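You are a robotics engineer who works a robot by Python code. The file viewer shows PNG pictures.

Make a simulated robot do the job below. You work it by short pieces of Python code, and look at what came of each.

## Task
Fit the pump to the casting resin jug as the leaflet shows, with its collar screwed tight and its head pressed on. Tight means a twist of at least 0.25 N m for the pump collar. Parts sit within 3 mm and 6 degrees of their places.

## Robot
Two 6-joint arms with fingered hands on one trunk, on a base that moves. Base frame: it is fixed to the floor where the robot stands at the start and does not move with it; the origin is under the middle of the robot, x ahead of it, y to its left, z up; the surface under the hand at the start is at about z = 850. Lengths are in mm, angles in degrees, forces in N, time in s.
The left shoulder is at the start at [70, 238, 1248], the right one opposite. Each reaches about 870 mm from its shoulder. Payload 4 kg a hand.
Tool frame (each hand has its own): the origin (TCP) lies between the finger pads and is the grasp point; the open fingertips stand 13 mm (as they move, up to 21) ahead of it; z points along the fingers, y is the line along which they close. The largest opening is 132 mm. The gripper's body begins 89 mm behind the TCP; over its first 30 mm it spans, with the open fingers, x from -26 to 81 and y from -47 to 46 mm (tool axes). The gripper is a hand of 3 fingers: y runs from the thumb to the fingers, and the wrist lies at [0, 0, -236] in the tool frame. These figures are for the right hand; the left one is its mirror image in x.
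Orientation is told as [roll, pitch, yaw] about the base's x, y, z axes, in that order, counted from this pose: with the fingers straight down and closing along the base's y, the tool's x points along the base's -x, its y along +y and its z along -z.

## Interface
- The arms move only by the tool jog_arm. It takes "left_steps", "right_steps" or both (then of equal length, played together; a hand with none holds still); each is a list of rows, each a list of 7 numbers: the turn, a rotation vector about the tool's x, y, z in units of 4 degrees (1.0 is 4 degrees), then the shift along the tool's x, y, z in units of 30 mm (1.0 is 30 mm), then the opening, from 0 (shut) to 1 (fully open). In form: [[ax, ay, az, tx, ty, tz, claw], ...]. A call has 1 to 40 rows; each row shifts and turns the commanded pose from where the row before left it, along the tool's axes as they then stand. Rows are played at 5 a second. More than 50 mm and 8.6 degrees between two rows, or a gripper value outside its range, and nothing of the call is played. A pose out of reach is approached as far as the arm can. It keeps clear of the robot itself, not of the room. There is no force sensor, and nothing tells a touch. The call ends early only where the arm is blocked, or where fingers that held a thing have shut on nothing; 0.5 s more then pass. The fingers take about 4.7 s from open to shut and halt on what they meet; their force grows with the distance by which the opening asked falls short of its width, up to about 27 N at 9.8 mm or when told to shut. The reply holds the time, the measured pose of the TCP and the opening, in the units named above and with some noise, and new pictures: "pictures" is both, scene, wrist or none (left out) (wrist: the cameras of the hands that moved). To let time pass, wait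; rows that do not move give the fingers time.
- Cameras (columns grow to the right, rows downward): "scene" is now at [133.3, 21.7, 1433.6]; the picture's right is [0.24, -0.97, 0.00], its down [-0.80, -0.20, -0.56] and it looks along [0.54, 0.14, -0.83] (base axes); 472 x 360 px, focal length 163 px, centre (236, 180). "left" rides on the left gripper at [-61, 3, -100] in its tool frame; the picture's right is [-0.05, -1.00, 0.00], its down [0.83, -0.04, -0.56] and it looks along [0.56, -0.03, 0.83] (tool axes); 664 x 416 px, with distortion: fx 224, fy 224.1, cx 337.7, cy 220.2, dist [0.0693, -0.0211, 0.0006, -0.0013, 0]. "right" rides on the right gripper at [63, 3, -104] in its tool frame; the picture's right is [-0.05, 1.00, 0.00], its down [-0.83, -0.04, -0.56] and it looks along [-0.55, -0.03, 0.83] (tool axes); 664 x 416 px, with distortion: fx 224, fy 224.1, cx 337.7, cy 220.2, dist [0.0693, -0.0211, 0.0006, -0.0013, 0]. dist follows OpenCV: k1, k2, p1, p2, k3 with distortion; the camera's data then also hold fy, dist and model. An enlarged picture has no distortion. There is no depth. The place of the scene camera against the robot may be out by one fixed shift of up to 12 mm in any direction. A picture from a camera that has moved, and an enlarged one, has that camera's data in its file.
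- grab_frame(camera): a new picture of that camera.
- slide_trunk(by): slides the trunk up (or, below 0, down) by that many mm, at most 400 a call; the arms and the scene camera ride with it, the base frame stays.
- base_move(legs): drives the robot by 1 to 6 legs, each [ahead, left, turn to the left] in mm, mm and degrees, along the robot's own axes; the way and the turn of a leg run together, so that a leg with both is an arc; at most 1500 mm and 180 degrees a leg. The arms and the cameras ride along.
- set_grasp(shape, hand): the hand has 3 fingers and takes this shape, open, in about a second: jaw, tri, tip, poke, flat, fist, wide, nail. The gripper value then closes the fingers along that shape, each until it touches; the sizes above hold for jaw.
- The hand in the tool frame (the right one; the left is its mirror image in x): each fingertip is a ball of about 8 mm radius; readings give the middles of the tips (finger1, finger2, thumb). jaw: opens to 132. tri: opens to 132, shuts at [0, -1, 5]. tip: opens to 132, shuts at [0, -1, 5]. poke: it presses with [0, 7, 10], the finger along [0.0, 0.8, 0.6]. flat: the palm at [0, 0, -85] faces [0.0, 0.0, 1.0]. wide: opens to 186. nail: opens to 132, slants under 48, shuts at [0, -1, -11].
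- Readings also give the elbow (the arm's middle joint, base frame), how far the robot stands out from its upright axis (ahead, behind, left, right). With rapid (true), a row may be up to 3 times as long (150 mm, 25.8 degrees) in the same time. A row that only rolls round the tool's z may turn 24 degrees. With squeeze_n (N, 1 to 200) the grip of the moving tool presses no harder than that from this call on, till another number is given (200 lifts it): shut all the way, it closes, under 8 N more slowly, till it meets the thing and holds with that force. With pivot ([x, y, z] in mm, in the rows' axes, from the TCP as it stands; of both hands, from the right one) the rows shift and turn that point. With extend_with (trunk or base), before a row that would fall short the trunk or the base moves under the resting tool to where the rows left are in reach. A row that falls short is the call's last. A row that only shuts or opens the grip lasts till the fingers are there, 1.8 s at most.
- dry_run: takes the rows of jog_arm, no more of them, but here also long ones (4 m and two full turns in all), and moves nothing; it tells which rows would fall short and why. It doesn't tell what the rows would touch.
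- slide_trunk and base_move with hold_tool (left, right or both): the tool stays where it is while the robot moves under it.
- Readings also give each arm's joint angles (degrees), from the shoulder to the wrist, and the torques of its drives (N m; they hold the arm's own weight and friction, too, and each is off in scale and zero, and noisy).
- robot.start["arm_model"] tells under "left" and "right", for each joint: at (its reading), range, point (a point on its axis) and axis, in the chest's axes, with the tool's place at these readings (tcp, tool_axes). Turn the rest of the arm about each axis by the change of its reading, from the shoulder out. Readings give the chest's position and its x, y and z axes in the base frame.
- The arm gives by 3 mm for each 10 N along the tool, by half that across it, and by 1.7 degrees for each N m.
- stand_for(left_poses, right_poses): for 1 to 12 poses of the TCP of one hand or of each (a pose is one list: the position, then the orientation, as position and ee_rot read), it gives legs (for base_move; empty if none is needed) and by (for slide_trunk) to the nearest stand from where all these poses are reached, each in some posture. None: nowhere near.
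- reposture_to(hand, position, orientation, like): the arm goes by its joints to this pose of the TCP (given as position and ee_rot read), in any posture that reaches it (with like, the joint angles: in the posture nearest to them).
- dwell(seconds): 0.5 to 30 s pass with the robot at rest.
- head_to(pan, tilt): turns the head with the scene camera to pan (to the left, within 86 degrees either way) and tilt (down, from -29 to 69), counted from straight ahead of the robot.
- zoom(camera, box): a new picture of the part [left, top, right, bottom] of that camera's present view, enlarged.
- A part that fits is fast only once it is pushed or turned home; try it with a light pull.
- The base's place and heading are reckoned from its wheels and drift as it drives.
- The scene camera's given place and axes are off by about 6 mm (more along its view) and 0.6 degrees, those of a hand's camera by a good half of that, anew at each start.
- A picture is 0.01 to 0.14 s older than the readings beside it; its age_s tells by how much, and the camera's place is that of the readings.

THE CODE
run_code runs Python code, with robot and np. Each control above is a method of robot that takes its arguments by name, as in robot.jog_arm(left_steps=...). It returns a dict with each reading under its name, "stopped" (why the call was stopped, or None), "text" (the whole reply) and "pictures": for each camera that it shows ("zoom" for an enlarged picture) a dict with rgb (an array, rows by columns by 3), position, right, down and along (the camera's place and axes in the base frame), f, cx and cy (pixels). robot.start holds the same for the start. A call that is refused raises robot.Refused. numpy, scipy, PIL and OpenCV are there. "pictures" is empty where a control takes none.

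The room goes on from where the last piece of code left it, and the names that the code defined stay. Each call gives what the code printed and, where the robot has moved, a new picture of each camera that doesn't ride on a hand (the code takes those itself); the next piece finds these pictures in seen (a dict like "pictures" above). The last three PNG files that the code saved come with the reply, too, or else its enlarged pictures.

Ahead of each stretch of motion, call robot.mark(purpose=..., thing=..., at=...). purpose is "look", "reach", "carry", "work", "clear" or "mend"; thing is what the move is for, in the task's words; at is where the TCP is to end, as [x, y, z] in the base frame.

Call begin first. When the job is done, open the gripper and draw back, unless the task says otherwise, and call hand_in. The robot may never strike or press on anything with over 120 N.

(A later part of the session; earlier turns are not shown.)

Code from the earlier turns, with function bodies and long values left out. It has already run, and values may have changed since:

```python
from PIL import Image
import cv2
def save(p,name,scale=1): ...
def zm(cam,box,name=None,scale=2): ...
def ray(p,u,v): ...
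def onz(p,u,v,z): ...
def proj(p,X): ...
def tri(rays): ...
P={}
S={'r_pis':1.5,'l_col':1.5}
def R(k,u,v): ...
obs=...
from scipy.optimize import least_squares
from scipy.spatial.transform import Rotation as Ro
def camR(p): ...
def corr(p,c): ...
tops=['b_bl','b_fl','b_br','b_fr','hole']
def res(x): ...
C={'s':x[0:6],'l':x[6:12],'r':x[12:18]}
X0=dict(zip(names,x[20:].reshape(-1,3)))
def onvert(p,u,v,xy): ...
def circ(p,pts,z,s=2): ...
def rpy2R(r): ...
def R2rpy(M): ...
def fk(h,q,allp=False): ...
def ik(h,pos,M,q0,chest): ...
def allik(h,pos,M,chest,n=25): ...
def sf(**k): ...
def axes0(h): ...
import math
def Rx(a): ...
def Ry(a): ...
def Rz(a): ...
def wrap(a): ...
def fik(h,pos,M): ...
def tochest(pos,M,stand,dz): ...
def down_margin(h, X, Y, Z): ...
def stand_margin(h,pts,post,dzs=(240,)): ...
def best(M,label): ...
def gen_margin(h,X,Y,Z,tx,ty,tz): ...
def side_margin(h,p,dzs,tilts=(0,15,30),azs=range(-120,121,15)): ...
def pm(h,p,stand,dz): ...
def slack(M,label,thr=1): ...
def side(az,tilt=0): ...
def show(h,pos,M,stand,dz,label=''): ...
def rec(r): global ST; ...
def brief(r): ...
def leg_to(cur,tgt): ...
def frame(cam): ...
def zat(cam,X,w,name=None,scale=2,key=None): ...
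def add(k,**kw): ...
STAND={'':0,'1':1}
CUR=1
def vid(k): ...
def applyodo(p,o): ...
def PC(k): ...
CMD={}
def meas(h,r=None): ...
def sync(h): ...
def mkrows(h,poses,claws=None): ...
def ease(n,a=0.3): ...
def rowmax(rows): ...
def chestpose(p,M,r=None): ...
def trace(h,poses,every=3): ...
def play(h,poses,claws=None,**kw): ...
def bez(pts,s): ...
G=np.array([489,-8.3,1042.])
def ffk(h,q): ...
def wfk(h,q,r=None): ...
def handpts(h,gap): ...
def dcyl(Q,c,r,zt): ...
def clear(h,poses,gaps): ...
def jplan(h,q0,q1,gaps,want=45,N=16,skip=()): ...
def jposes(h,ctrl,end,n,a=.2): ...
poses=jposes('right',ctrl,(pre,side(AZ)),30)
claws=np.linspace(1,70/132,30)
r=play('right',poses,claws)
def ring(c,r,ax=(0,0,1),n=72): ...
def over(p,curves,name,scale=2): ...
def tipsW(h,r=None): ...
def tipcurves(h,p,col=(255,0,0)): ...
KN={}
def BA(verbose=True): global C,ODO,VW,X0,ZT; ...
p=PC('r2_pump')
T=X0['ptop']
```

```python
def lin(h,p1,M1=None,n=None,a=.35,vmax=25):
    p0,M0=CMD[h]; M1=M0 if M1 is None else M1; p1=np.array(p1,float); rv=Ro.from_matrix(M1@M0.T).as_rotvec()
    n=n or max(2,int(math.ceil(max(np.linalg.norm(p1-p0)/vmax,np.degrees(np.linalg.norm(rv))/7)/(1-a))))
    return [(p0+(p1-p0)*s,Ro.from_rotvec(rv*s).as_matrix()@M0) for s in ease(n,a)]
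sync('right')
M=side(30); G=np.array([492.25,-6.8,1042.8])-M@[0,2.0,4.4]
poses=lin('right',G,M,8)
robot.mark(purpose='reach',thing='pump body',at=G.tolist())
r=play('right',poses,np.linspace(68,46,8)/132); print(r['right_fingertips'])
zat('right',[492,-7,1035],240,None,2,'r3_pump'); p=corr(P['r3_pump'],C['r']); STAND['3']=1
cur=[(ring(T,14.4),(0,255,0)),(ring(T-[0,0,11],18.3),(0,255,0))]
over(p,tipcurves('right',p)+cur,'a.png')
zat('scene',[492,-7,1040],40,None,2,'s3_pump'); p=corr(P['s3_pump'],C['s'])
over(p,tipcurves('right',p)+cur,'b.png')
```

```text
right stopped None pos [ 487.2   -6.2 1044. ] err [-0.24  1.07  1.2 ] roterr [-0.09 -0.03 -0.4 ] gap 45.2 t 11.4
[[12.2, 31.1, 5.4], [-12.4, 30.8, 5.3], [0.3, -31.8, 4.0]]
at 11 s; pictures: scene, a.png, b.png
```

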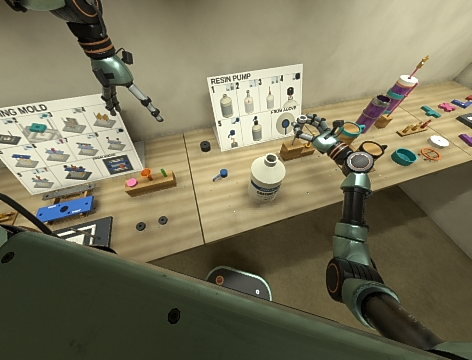

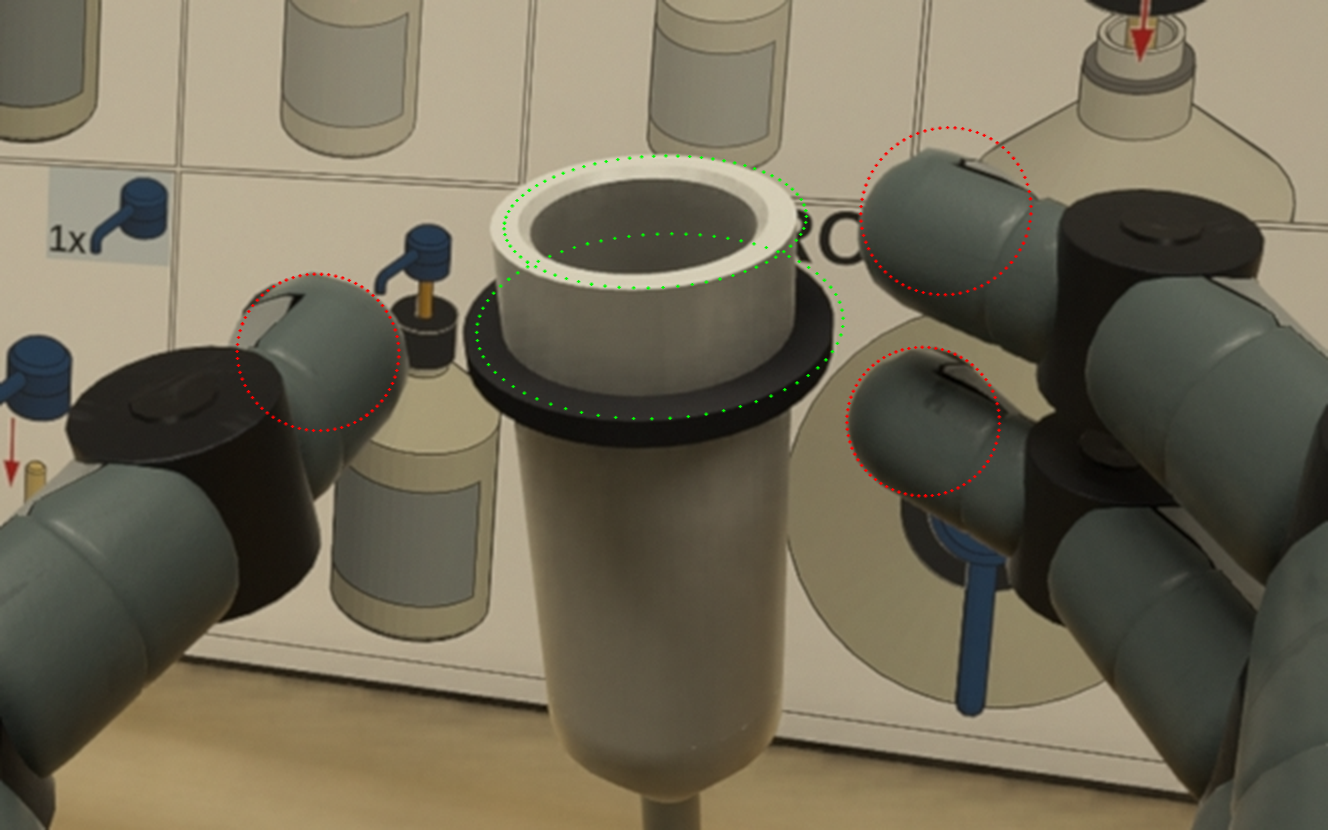

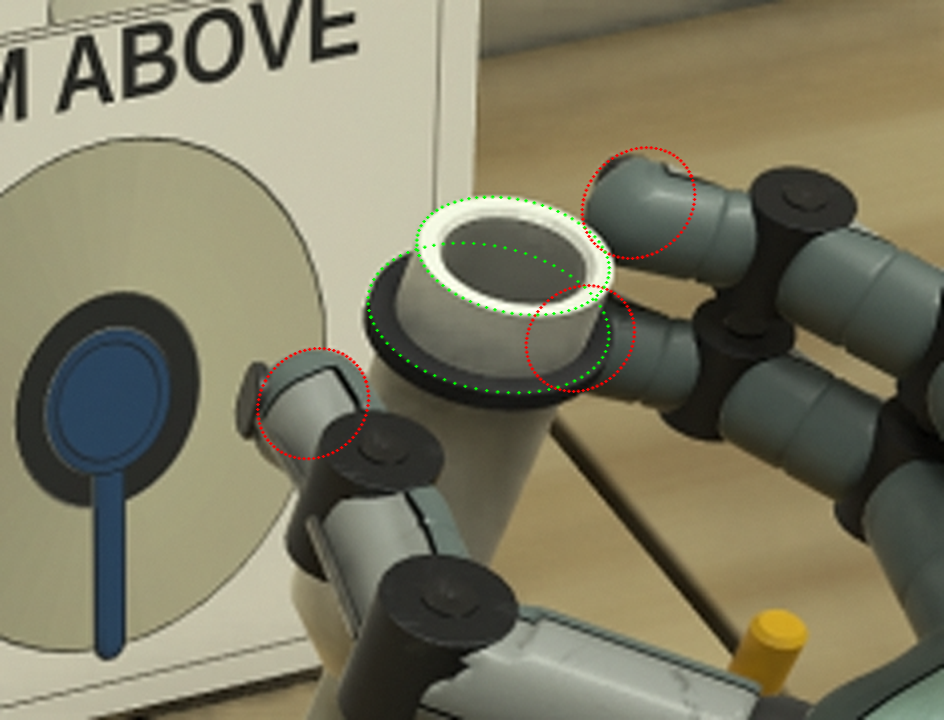

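```python
def totool(p,h,r=None):
    t,M=meas(h,r); q=dict(p); q['position']=M.T@(p['position']-t)
    for a in ('right','down','along'): q[a]=M.T@np.array(p[a])
    return q
def fitring(p,pts,c0,ax,r=None,fix=None,s=2):
    # ring of known axis; either radius r or coordinate along the axis (fix) is given
    ax=np.array(ax,float); u=np.cross(ax,[1,0,0] if abs(ax[0])<.9 else [0,1,0]); u/=np.linalg.norm(u); v=np.cross(ax,u)
    h0=ax@np.array(c0) if fix is None else fix; Q=[]
    for a,b in pts:
        o,d=ray(p,a/s,b/s); X=o+d*(h0-ax@o)/(ax@d); Q.append([X@u,X@v])
    Q=np.array(Q); c=np.linalg.lstsq(np.c_[2*Q,np.ones(len(Q))],(Q**2).sum(1),rcond=None)[0]; rr=math.sqrt(c[2]+c[0]**2+c[1]**2)
    X=c[0]*u+c[1]*v+h0*ax
    if r: X=o+(X-o)*r/rr; rr=r
    return X,rr
pt=totool(corr(P['r3_pump'],C['r']),'right'); print(pt['position'])
print(fitring(pt,[(491,232),(652,154),(799,212),(640,289)],[14,0,4],[1,0,0],14.4))
print(fitring(pt,[(491,232),(652,154),(799,212),(640,289)],[14,0,4],[1,0,0]))
print(fitring(PC('r2_pump'),[(528,131),(655,90),(767,118),(640,159)],T,[0,0,1]))
t,M=meas('right'); print(M.T@(T-t))
```

```text
[  65.57    3.64 -105.01]
(array([15.08,  2.13,  1.81]), 14.4)
(array([14.  ,  2.09,  4.1 ]), 14.70860555883097)
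(array([ 492.94,   -6.45, 1057.85]), 14.676318291728583)
[13.84  3.07  4.15]
at 11 s; pictures: none, as the robot has not moved
```

```python
def hold(h,n,claw,**kw): return play(h,[CMD[h]]*n,[claw]*n,**kw)
r=hold('right',2,0.0,squeeze_n=12); print(r['right_fingertips'])
zat('right',[492,-7,1020],330,'a.png',2,'r4_pump'); STAND['4']=1
zat('scene',[492,-7,1000],55,'b.png',2,'s4_pump')
```

```text
right stopped None pos [ 487.2   -6.4 1044. ] err [-0.24  0.87  1.2 ] roterr [-0.28 -0.1  -0.3 ] gap 28.6 t 12.9
[[11.9, 21.9, 5.1], [-11.6, 22.5, 4.8], [-0.1, -22.2, 3.9]]
at 13 s; pictures: scene, a.png, b.png
```

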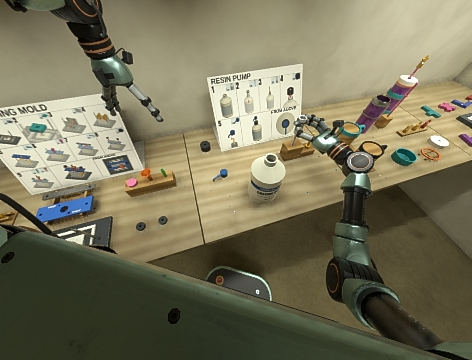

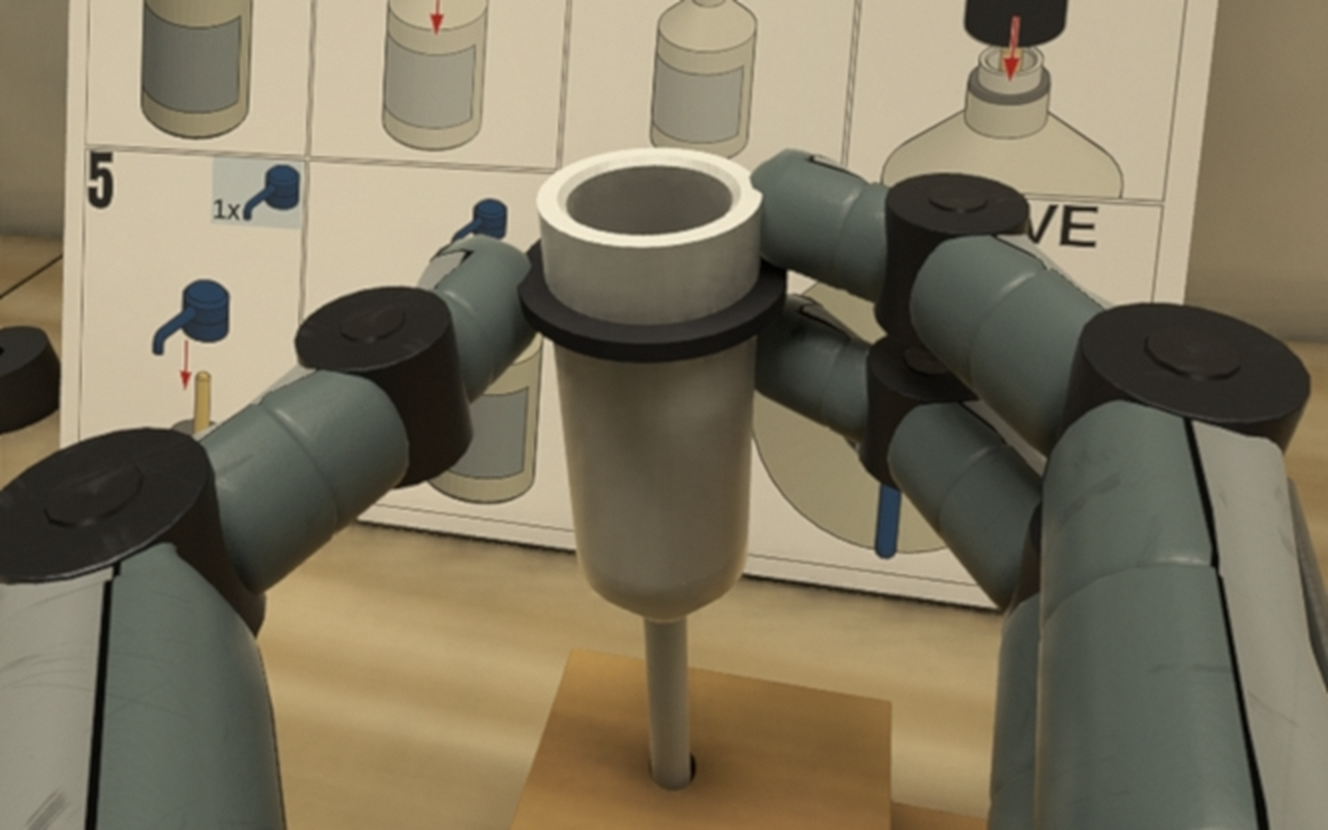

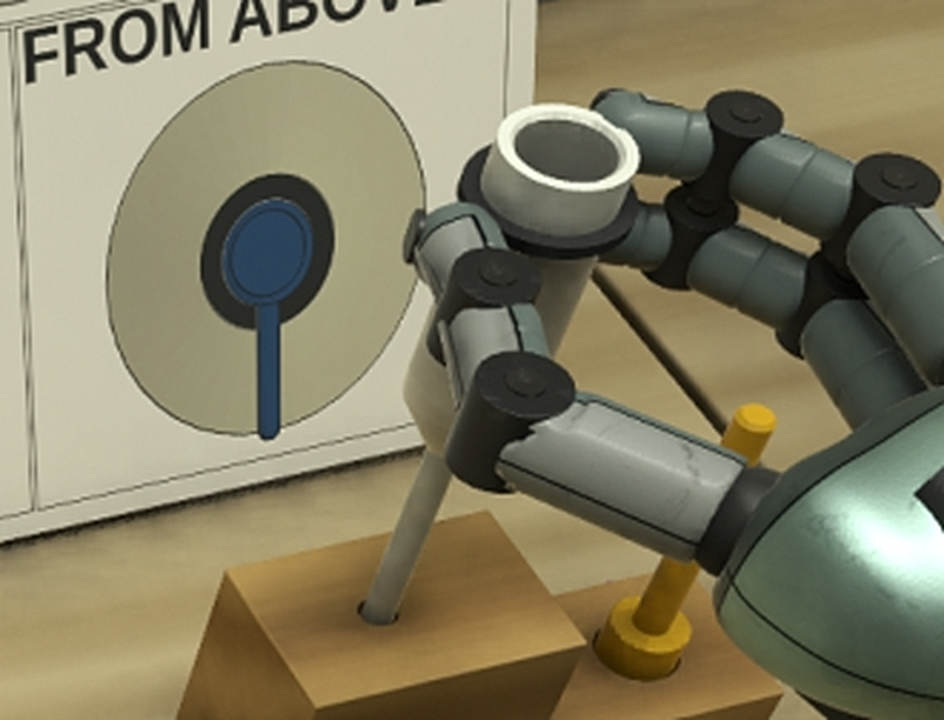

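```python
robot.mark(purpose='carry',thing='pump body',at=[303,128,1078])
r=play('right',lin('right',CMD['right'][0]+[0,0,105],n=10)); print(r['right_fingertips'])
STAND['5']=1; t,M=meas('right')
P['r5_full']=frame('right'); S['r5_full']=2; save(P['r5_full'],'a.png',2)
zat('scene',t+[4,0,-100],75,'b.png',2,'s5_pump')
P['l5_full']=frame('left'); S['l5_full']=2; save(P['l5_full'],'c.png',2)
```

```text
right stopped None pos [ 487.    -7.3 1148.3] err [-0.44 -0.03  0.5 ] roterr [ 0.19 -0.06 -0.4 ] gap 27.6 t 15.2
[[11.9, 21.9, 5.1], [-12.2, 18.1, 3.9], [0.3, -20.9, 2.3]]
at 15 s; pictures: scene, a.png, b.png, c.png
```

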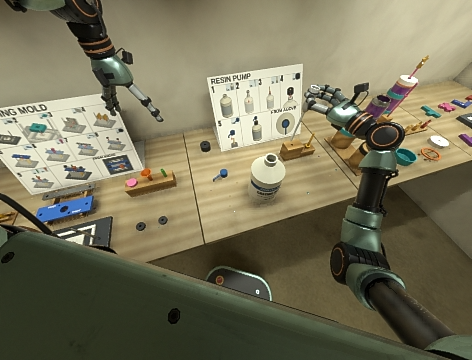

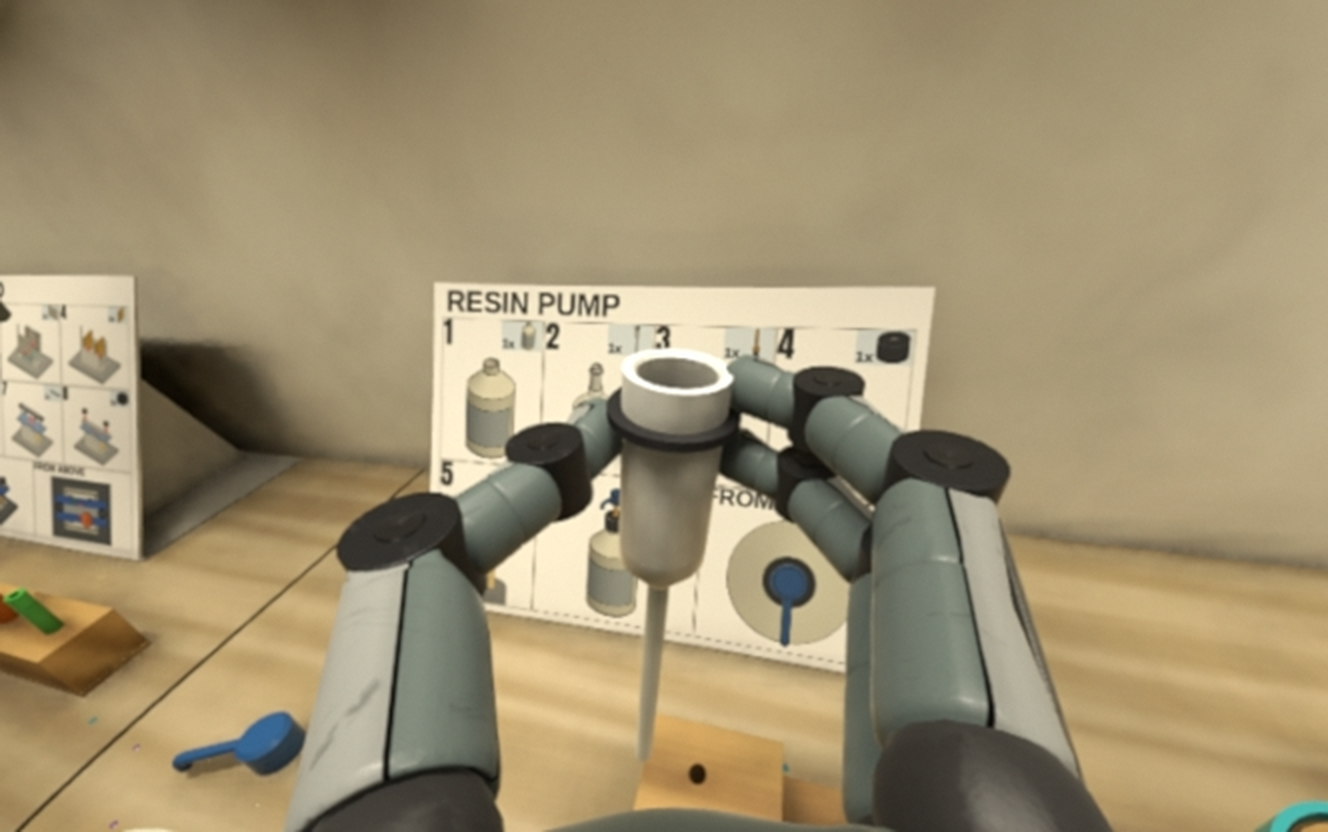

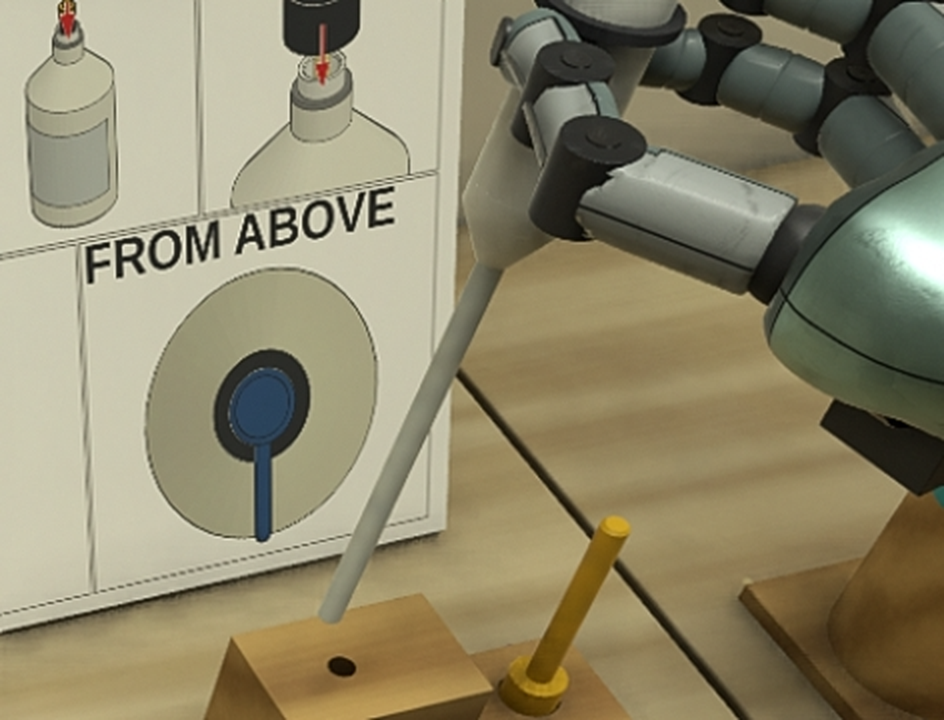

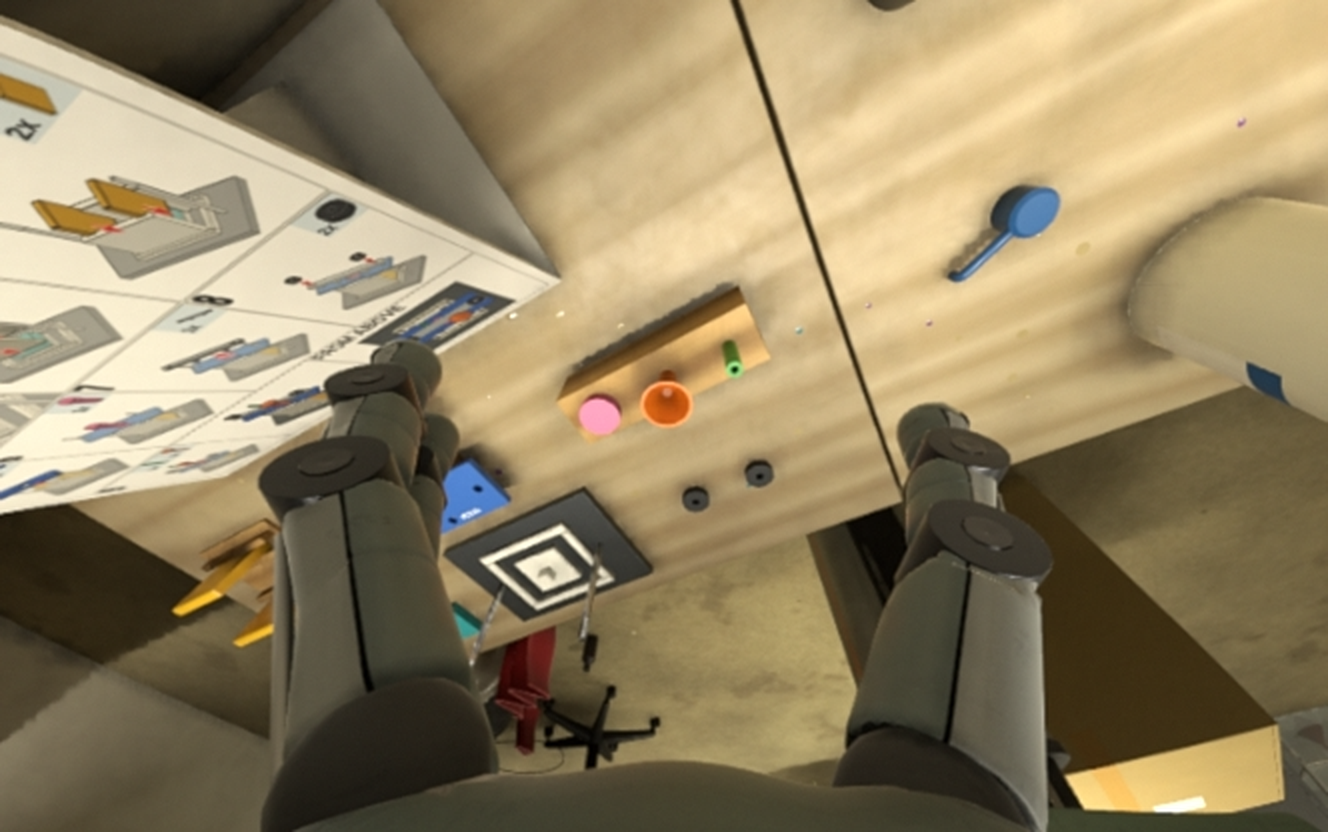

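```python
P['r5_pump']=zm('right',[180,165,520,395],'a.png',2); S['r5_pump']=2
zat('scene',t+[4,0,-20],45,'b.png',2,'s5_top')
```

```text
at 15 s; pictures: a.png, b.png
```

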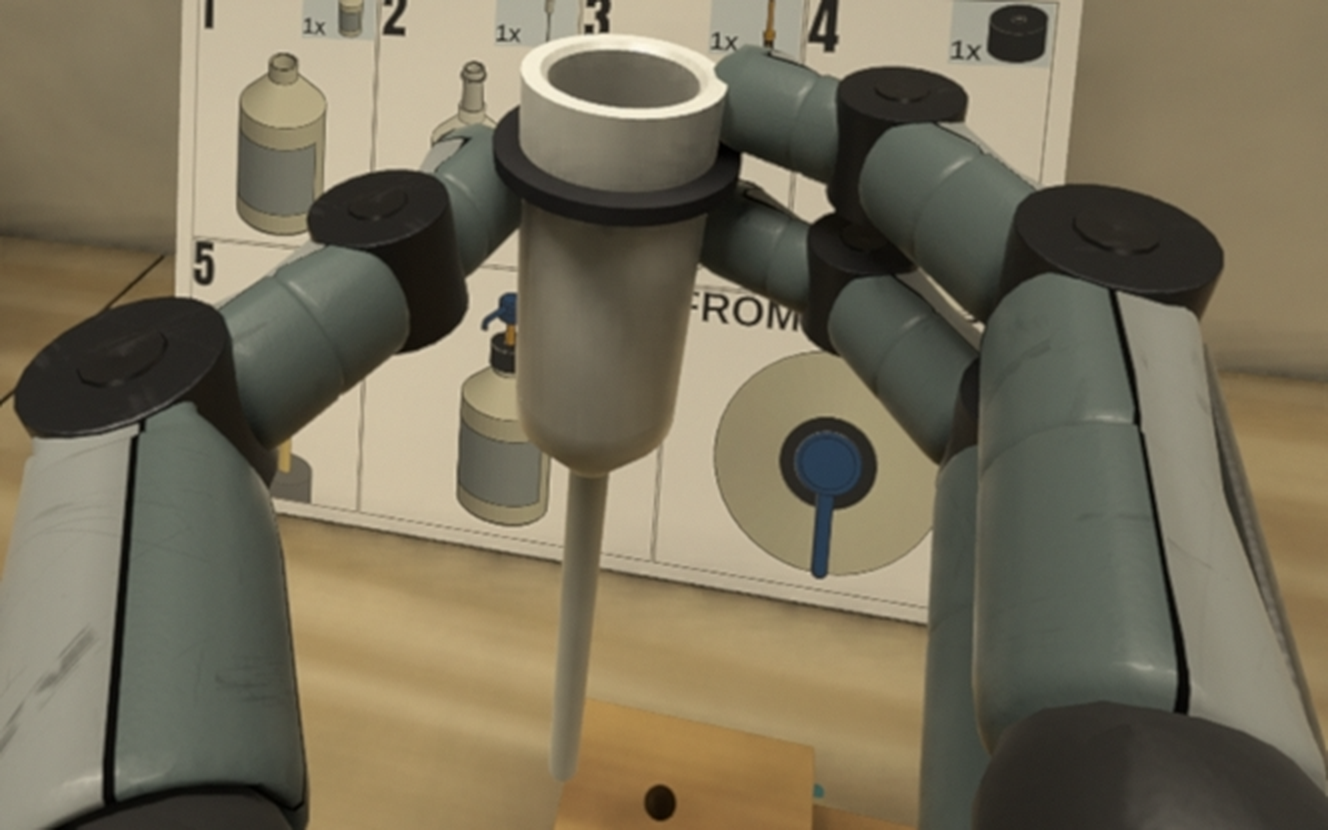

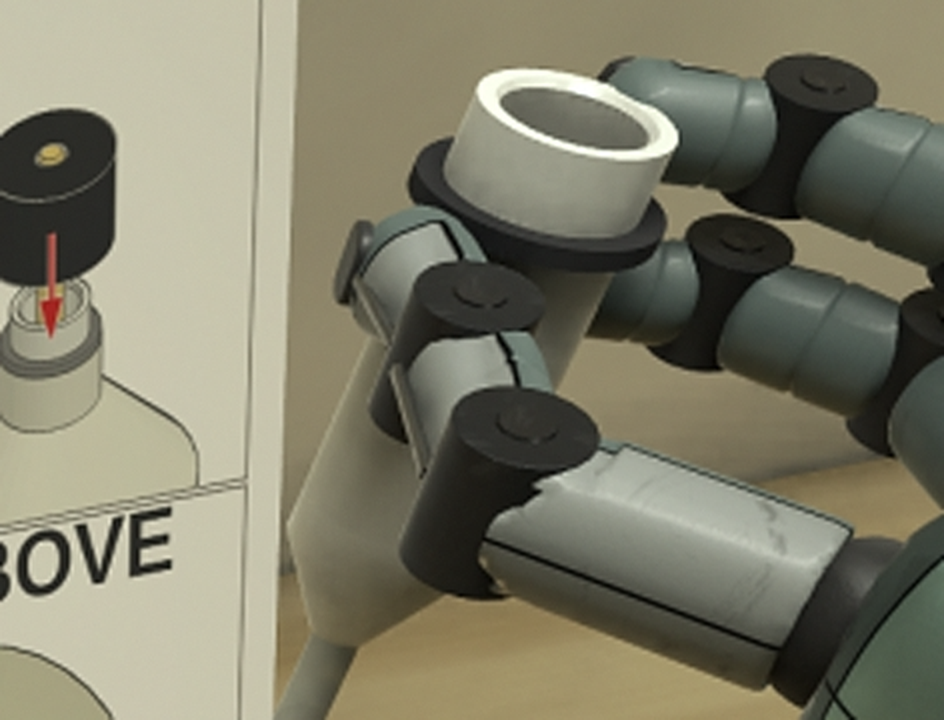

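```python
def RC(k,u,v): s=S.get(k,2); return ray(PC(k),u/s,v/s)
top,e1=tri([RC('r5_pump',624,75),RC('s5_top',577,114)]); tip,e2=tri([RC('r5_pump',563,770),RC('s5_pump',330,616)])
t,M=meas('right'); topT=M.T@(top-t); tipT=M.T@(tip-t); print(topT,e1,tipT,e2,np.linalg.norm(top-tip))
print('hole check',tri([RC('r5_pump',660,802),RC('s5_pump',342,666)]),X0['hole'])
def align(M,axT,target=(0,0,1)):
    a=M@axT/np.linalg.norm(axT); v=np.cross(a,target); s=np.linalg.norm(v)
    return Ro.from_rotvec(v/s*math.atan2(s,a@np.array(target))).as_matrix()@M
M1=align(side(58),topT-tipT); N=X0['neck']
end=N+[0,0,14]-M1@tipT; print(end)
p0,M0=CMD['right']; rv=Ro.from_matrix(M1@M0.T).as_rotvec()
poses=[(bez([p0,p0+[-15,10,120],end+[25,-20,45],end],s),Ro.from_rotvec(rv*s).as_matrix()@M0) for s in ease(18)]
print([np.round(p+M@tipT-N).tolist() for p,M in poses]); trace('right',poses)
rows=mkrows('right',poses); print(rowmax(rows)); print(robot.dry_run(right_steps=rows)['text'])
```

```text
[17.36  1.92  2.76] [0.04334221127007974, 0.04334221127004108] [-182.91  -24.     -2.67] [0.24604462890554987, 0.24604462890534898] 202.0119045418263
hole check (array([491.28,  -6.14, 925.63]), [0.756074285801759, 0.7560742858017568]) [491.73  -6.93 924.07]
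[ 304.66  129.1  1252.01]
[[167.0, -119.0, -86.0], [166.0, -119.0, -78.0], [164.0, -117.0, -66.0], [159.0, -114.0, -50.0], [150.0, -109.0, -32.0], [137.0, -100.0, -13.0], [121.0, -89.0, 2.0], [104.0, -77.0, 15.0], [86.0, -64.0, 24.0], [68.0, -51.0, 30.0], [51.0, -38.0, 34.0], [35.0, -26.0, 34.0], [21.0, -16.0, 31.0], [11.0, -9.0, 27.0], [5.0, -4.0, 22.0], [2.0, -2.0, 18.0], [0.0, -0.0, 15.0], [0.0, 0.0, 14.0]]
0 [ 487.   -7. 1150.] [ 29.   4.  98.  63. -55.  47.] margin 27 step 1
3 [ 477.   -0. 1186.] [ 32.   5. 100.  64. -59.  50.] margin 28 step 2
6 [ 437.   29. 1240.] [ 35.   6. 107.  66. -67.  56.] margin 29 step 3
9 [ 380.   72. 1268.] [ 34.   4. 117.  68. -74.  61.] margin 27 step 3
12 [ 329.  110. 1269.] [ 31.   0. 125.  71. -79.  61.] margin 19 step 2
15 [ 307.  127. 1256.] [ 27.  -1. 127.  74. -82.  58.] margin 17 step 1
17 [ 305.  129. 1252.] [ 27.  -1. 127.  75. -82.  57.] margin 17 step 0
min margin 17.154457079948216
(np.float64(2.2996707005166983), np.float64(26.02155628235174))
every row is in reach
right fingertips at the last pose, as now bent (base frame): [[323.0, 123.0, 1268.0], [323.0, 123.0, 1243.0], [288.0, 144.0, 1250.0]]
at 15 s; pictures: scene
```

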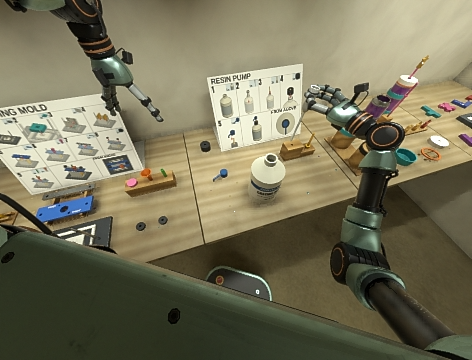

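```python
r=play('right',poses); print(r['right_fingertips'])
STAND['6']=1; t,M=meas('right')
P['r6_pump']=zm('right',[170,165,530,400],'a.png',2); S['r6_pump']=2
zat('scene',N+[0,0,105],110,'b.png',2,'s6_pump')
zat('right',N+[0,0,5],100,'c.png',2,'r6_neck')
```

```text
right stopped None pos [ 303.8  129.8 1253.1] err [-0.86  0.7   1.09] roterr [ 0.29  0.25 -0.29] gap 25.6 t 19.1
[[11.8, 21.0, 6.0], [-11.3, 18.3, 3.7], [0.0, -20.5, 4.3]]
at 19 s; pictures: scene, a.png, b.png, c.png
```

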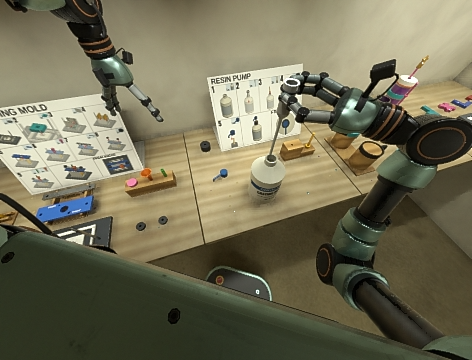

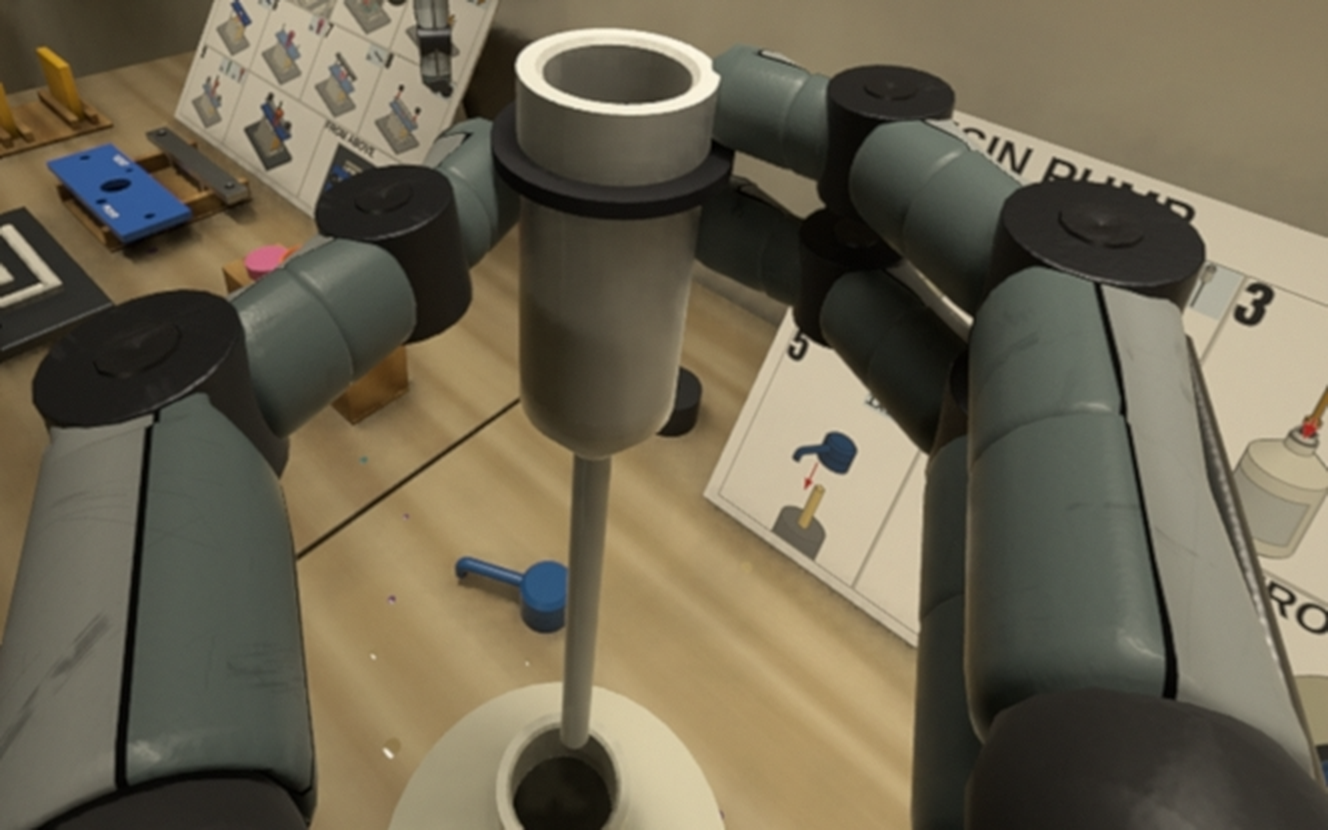

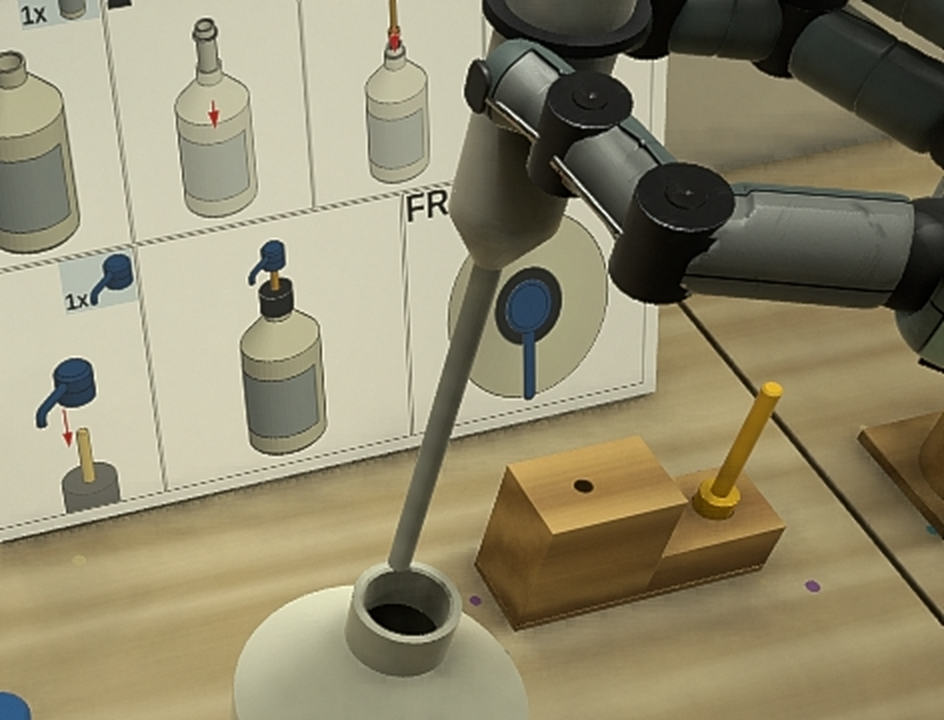

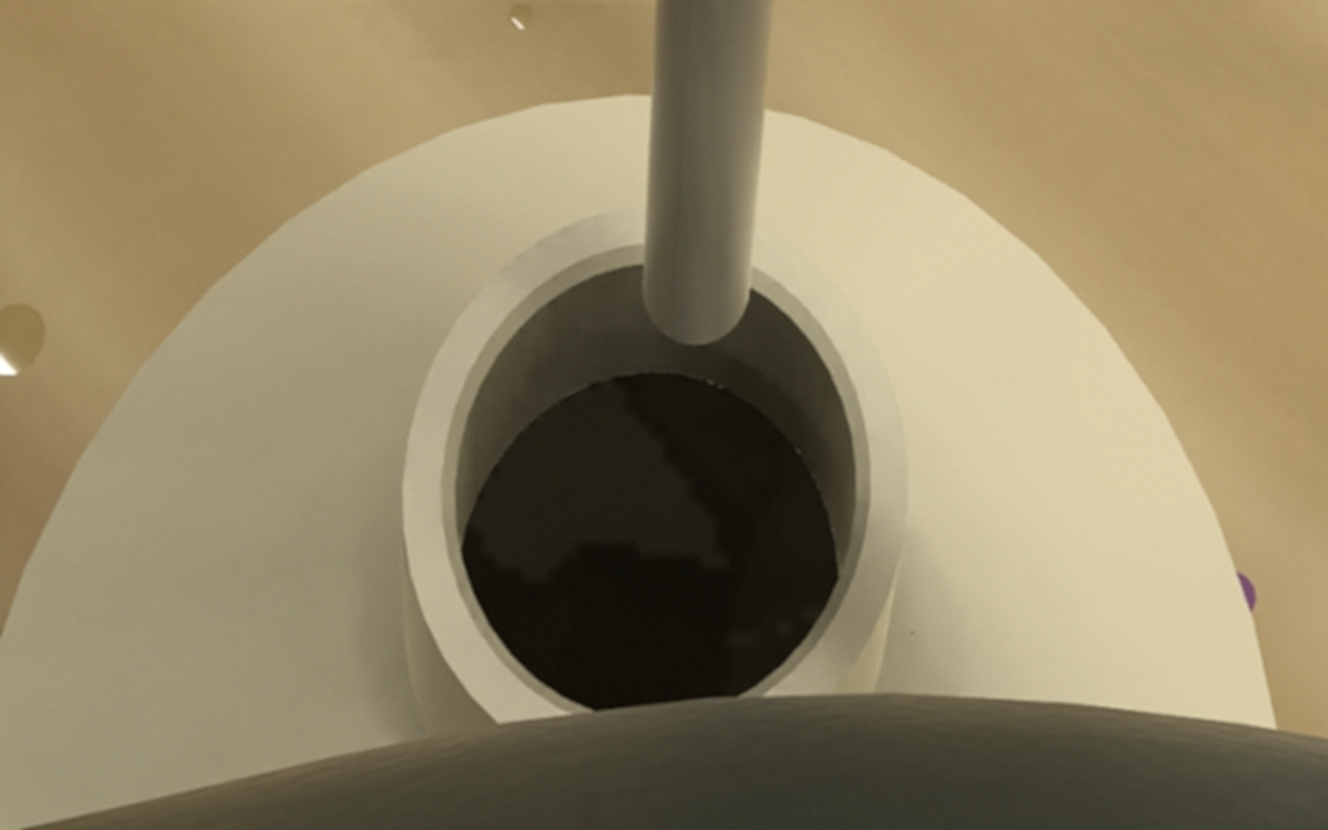

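```python
zat('scene',t+[0,0,0],50,'a.png',2,'s6_top')
zat('scene',N+[0,0,10],30,'b.png',2,'s6_neck')
print(fitring(PC('r6_neck'),[(402,500),(906,490),(640,207),(497,720),(500,270),(850,330),(425,380)],N,[0,0,1]))
```

```text
(array([ 304.16,  130.66, 1053.53]), 18.701461154245592)
at 19 s; pictures: a.png, b.png
```

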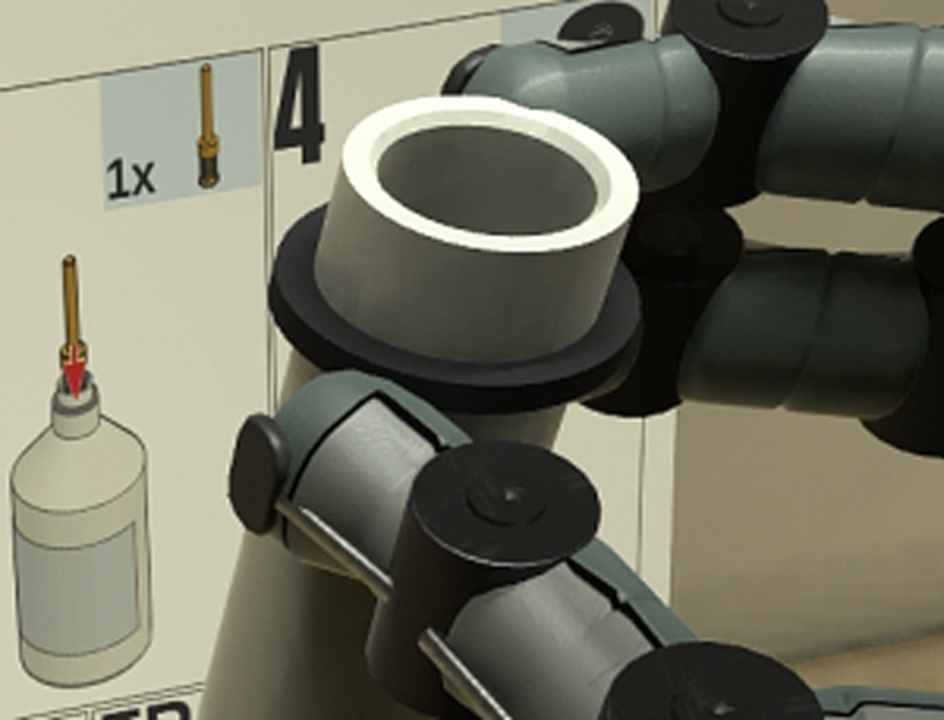

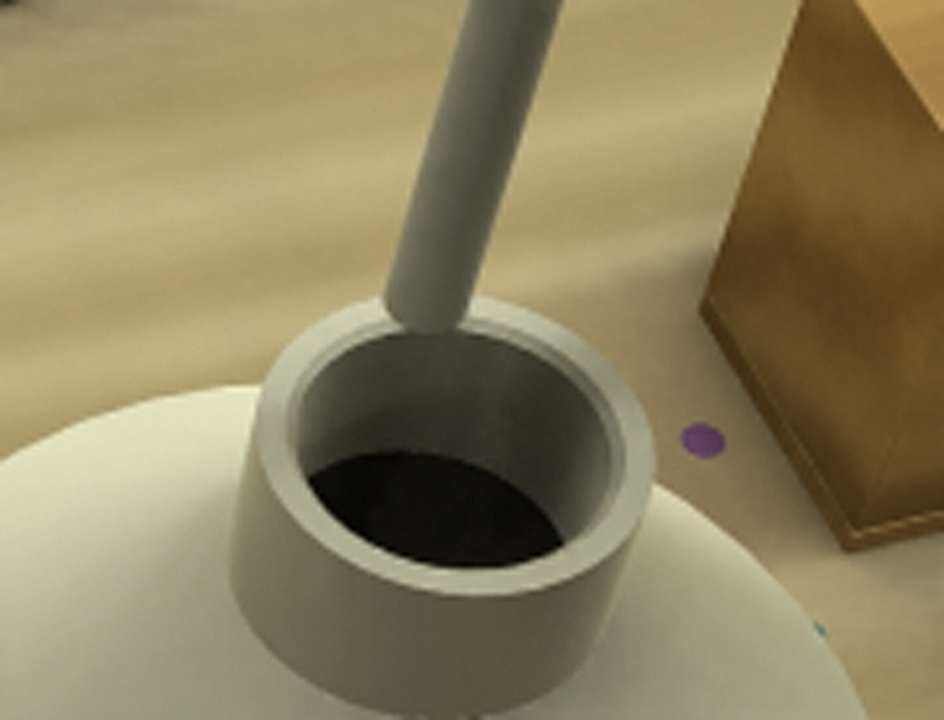

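```python
top,e1=tri([RC('r6_pump',617,70),RC('s6_top',490,172)]); tip,e2=tri([RC('r6_neck',697,283),RC('s6_neck',426,303)])
nk,e3=tri([RC('r6_neck',654,492),RC('s6_neck',454,443)])
t,M=meas('right'); topT=M.T@(top-t); tipT=M.T@(tip-t); print(topT,e1,tipT,e2,np.linalg.norm(top-tip),'tip',tip,'neck',nk,e3)
assert np.linalg.norm((tip-nk)[:2])<9
N=(nk+X0['neck'])/2
pm_,Mm=meas('right'); CMD['right']=((pm_+CMD['right'][0])/2,Mm)
M1=align(Mm,topT-tipT); end=N+[0,0,76]-M1@topT
poses=lin('right',end,M1,n=14)
r=play('right',poses); print(r['right_fingertips'])
STAND['7']=1
P['r7_pump']=zm('right',[210,165,470,327],'a.png',2); S['r7_pump']=2
zat('scene',N+[0,0,35],55,'b.png',2,'s7_pump')
```

```text
[15.99  1.93  4.05] [0.791307733636012, 0.7913077336355371] [-184.81  -20.33    2.83] [0.34810877631672216, 0.3481087763167155] 202.03699107662888 tip [ 310.17  135.46 1067.35] neck [ 304.51  130.44 1053.19] [1.0323335861860972, 1.0323335861860763]
right stopped None pos [ 303.4  128.5 1114. ] err [0.59 0.93 0.77] roterr [-0.24 -0.17  0.12] gap 25.6 t 22.2
[[11.8, 21.0, 6.0], [-11.3, 18.3, 3.7], [0.0, -20.5, 4.3]]
at 22 s; pictures: scene, a.png, b.png
```

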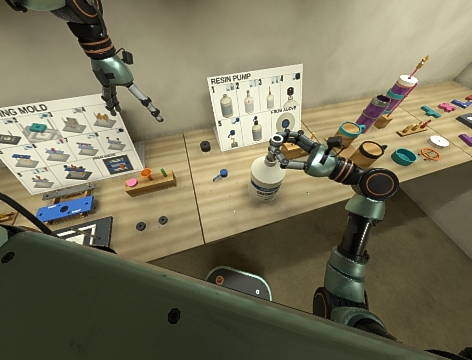

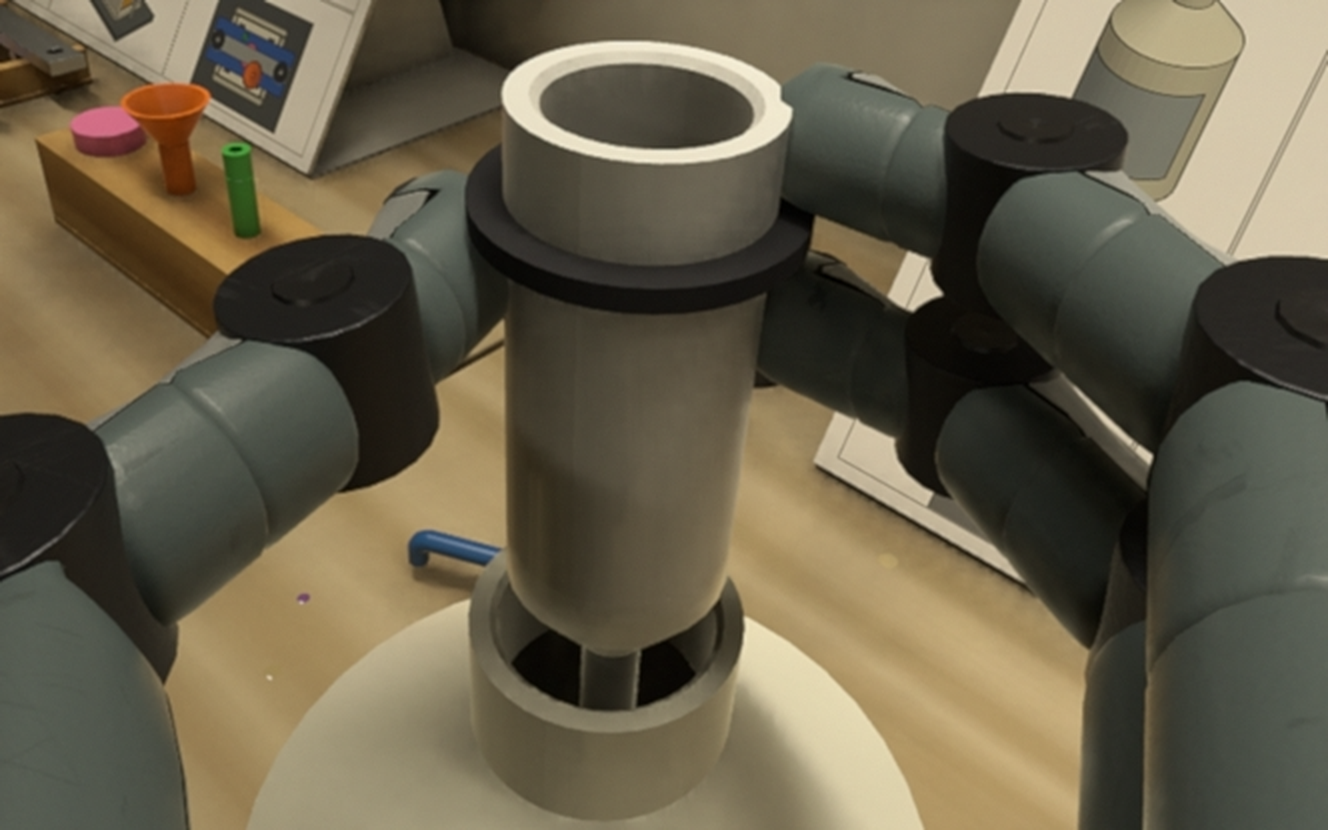

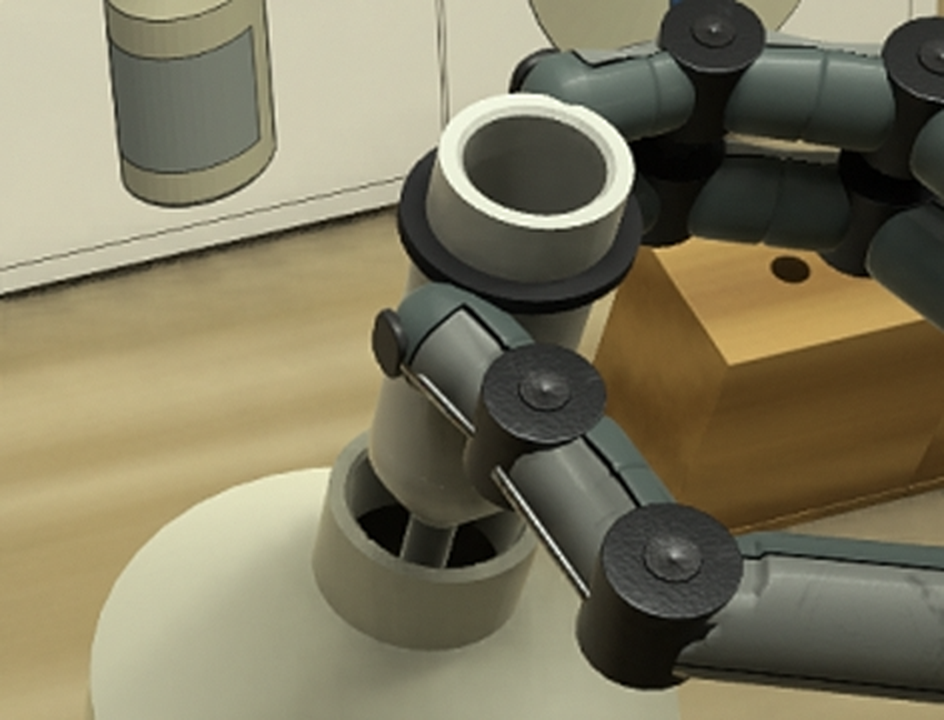

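```python
def ringray(k,pts,c0,ax=(0,0,1)):
    p=PC(k); X,rr=fitring(p,pts,c0,ax,s=S.get(k,2)); d=X-p['position']; return (p['position'],d/np.linalg.norm(d)),rr
def axis2(planes,z):
    A_=[];b_=[]
    for (o,d1),(_,d2) in planes:
        n=np.cross(d1,d2); n/=np.linalg.norm(n); A_.append(n); b_.append(n@o)
    return np.linalg.solve(np.array(A_+[[0,0,1]]),np.array(b_+[z]))
ra,r1=ringray('r7_pump',[(470,625),(744,625),(605,731),(520,708),(700,700)],N)
rb,r2=ringray('s7_pump',[(329,490),(365,556),(440,586),(500,576),(360,438)],N)
nk,e=tri([ra,rb]); print('neck',nk,e,r1,r2)
top,e=tri([RC('r7_pump',646,100),RC('s7_pump',536,160)]); print('top',top,e)
pl=[(RC('r7_pump',646,100),RC('r7_pump',608,690)),(RC('s7_pump',536,160),RC('s7_pump',427,545))]
print(axis2(pl,top[2]),axis2(pl,nk[2])); print(tipsW('right'))
```

```text
neck [ 304.31  131.01 1053.89] [0.12739695719960595, 0.1273969571995574] 18.843557228640183 18.964095098502334
top [ 304.96  130.67 1130.75] [0.5327495524405935, 0.5327495524405118]
[ 304.71  130.86 1130.75] [ 305.02  130.6  1053.89]
[[ 323.08  123.17 1128.16]
 [ 321.89  121.32 1104.89]
 [ 288.44  142.97 1111.66]]
at 22 s; pictures: none, as the robot has not moved
```

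```python
N=nk.copy()
p0,M0=CMD['right']
poses=[(p0+np.array([-0.6,0.3,0])*min(1,s*6)+[0,0,-41*s],M0) for s in ease(9)]
r=play('right',poses); print(r['right_fingertips'],r['right_joint torques'])
STAND['8']=1
P['r8_pump']=zm('right',[210,165,470,327],'a.png',2); S['r8_pump']=2
zat('scene',N+[0,0,15],55,'b.png',2,'s8_pump')
```

```text
right stopped None pos [ 303.5  127.9 1072.6] err [1.29 0.03 0.37] roterr [-0.24 -0.17 -0.18] gap 25.4 t 24.5
[[11.8, 21.0, 6.0], [-11.3, 18.3, 3.7], [0.0, -20.5, 4.3]] [9.4, 1.48, -0.27, 5.62, 1.04, 0.67, 0.16]
at 24 s; pictures: scene, a.png, b.png
```

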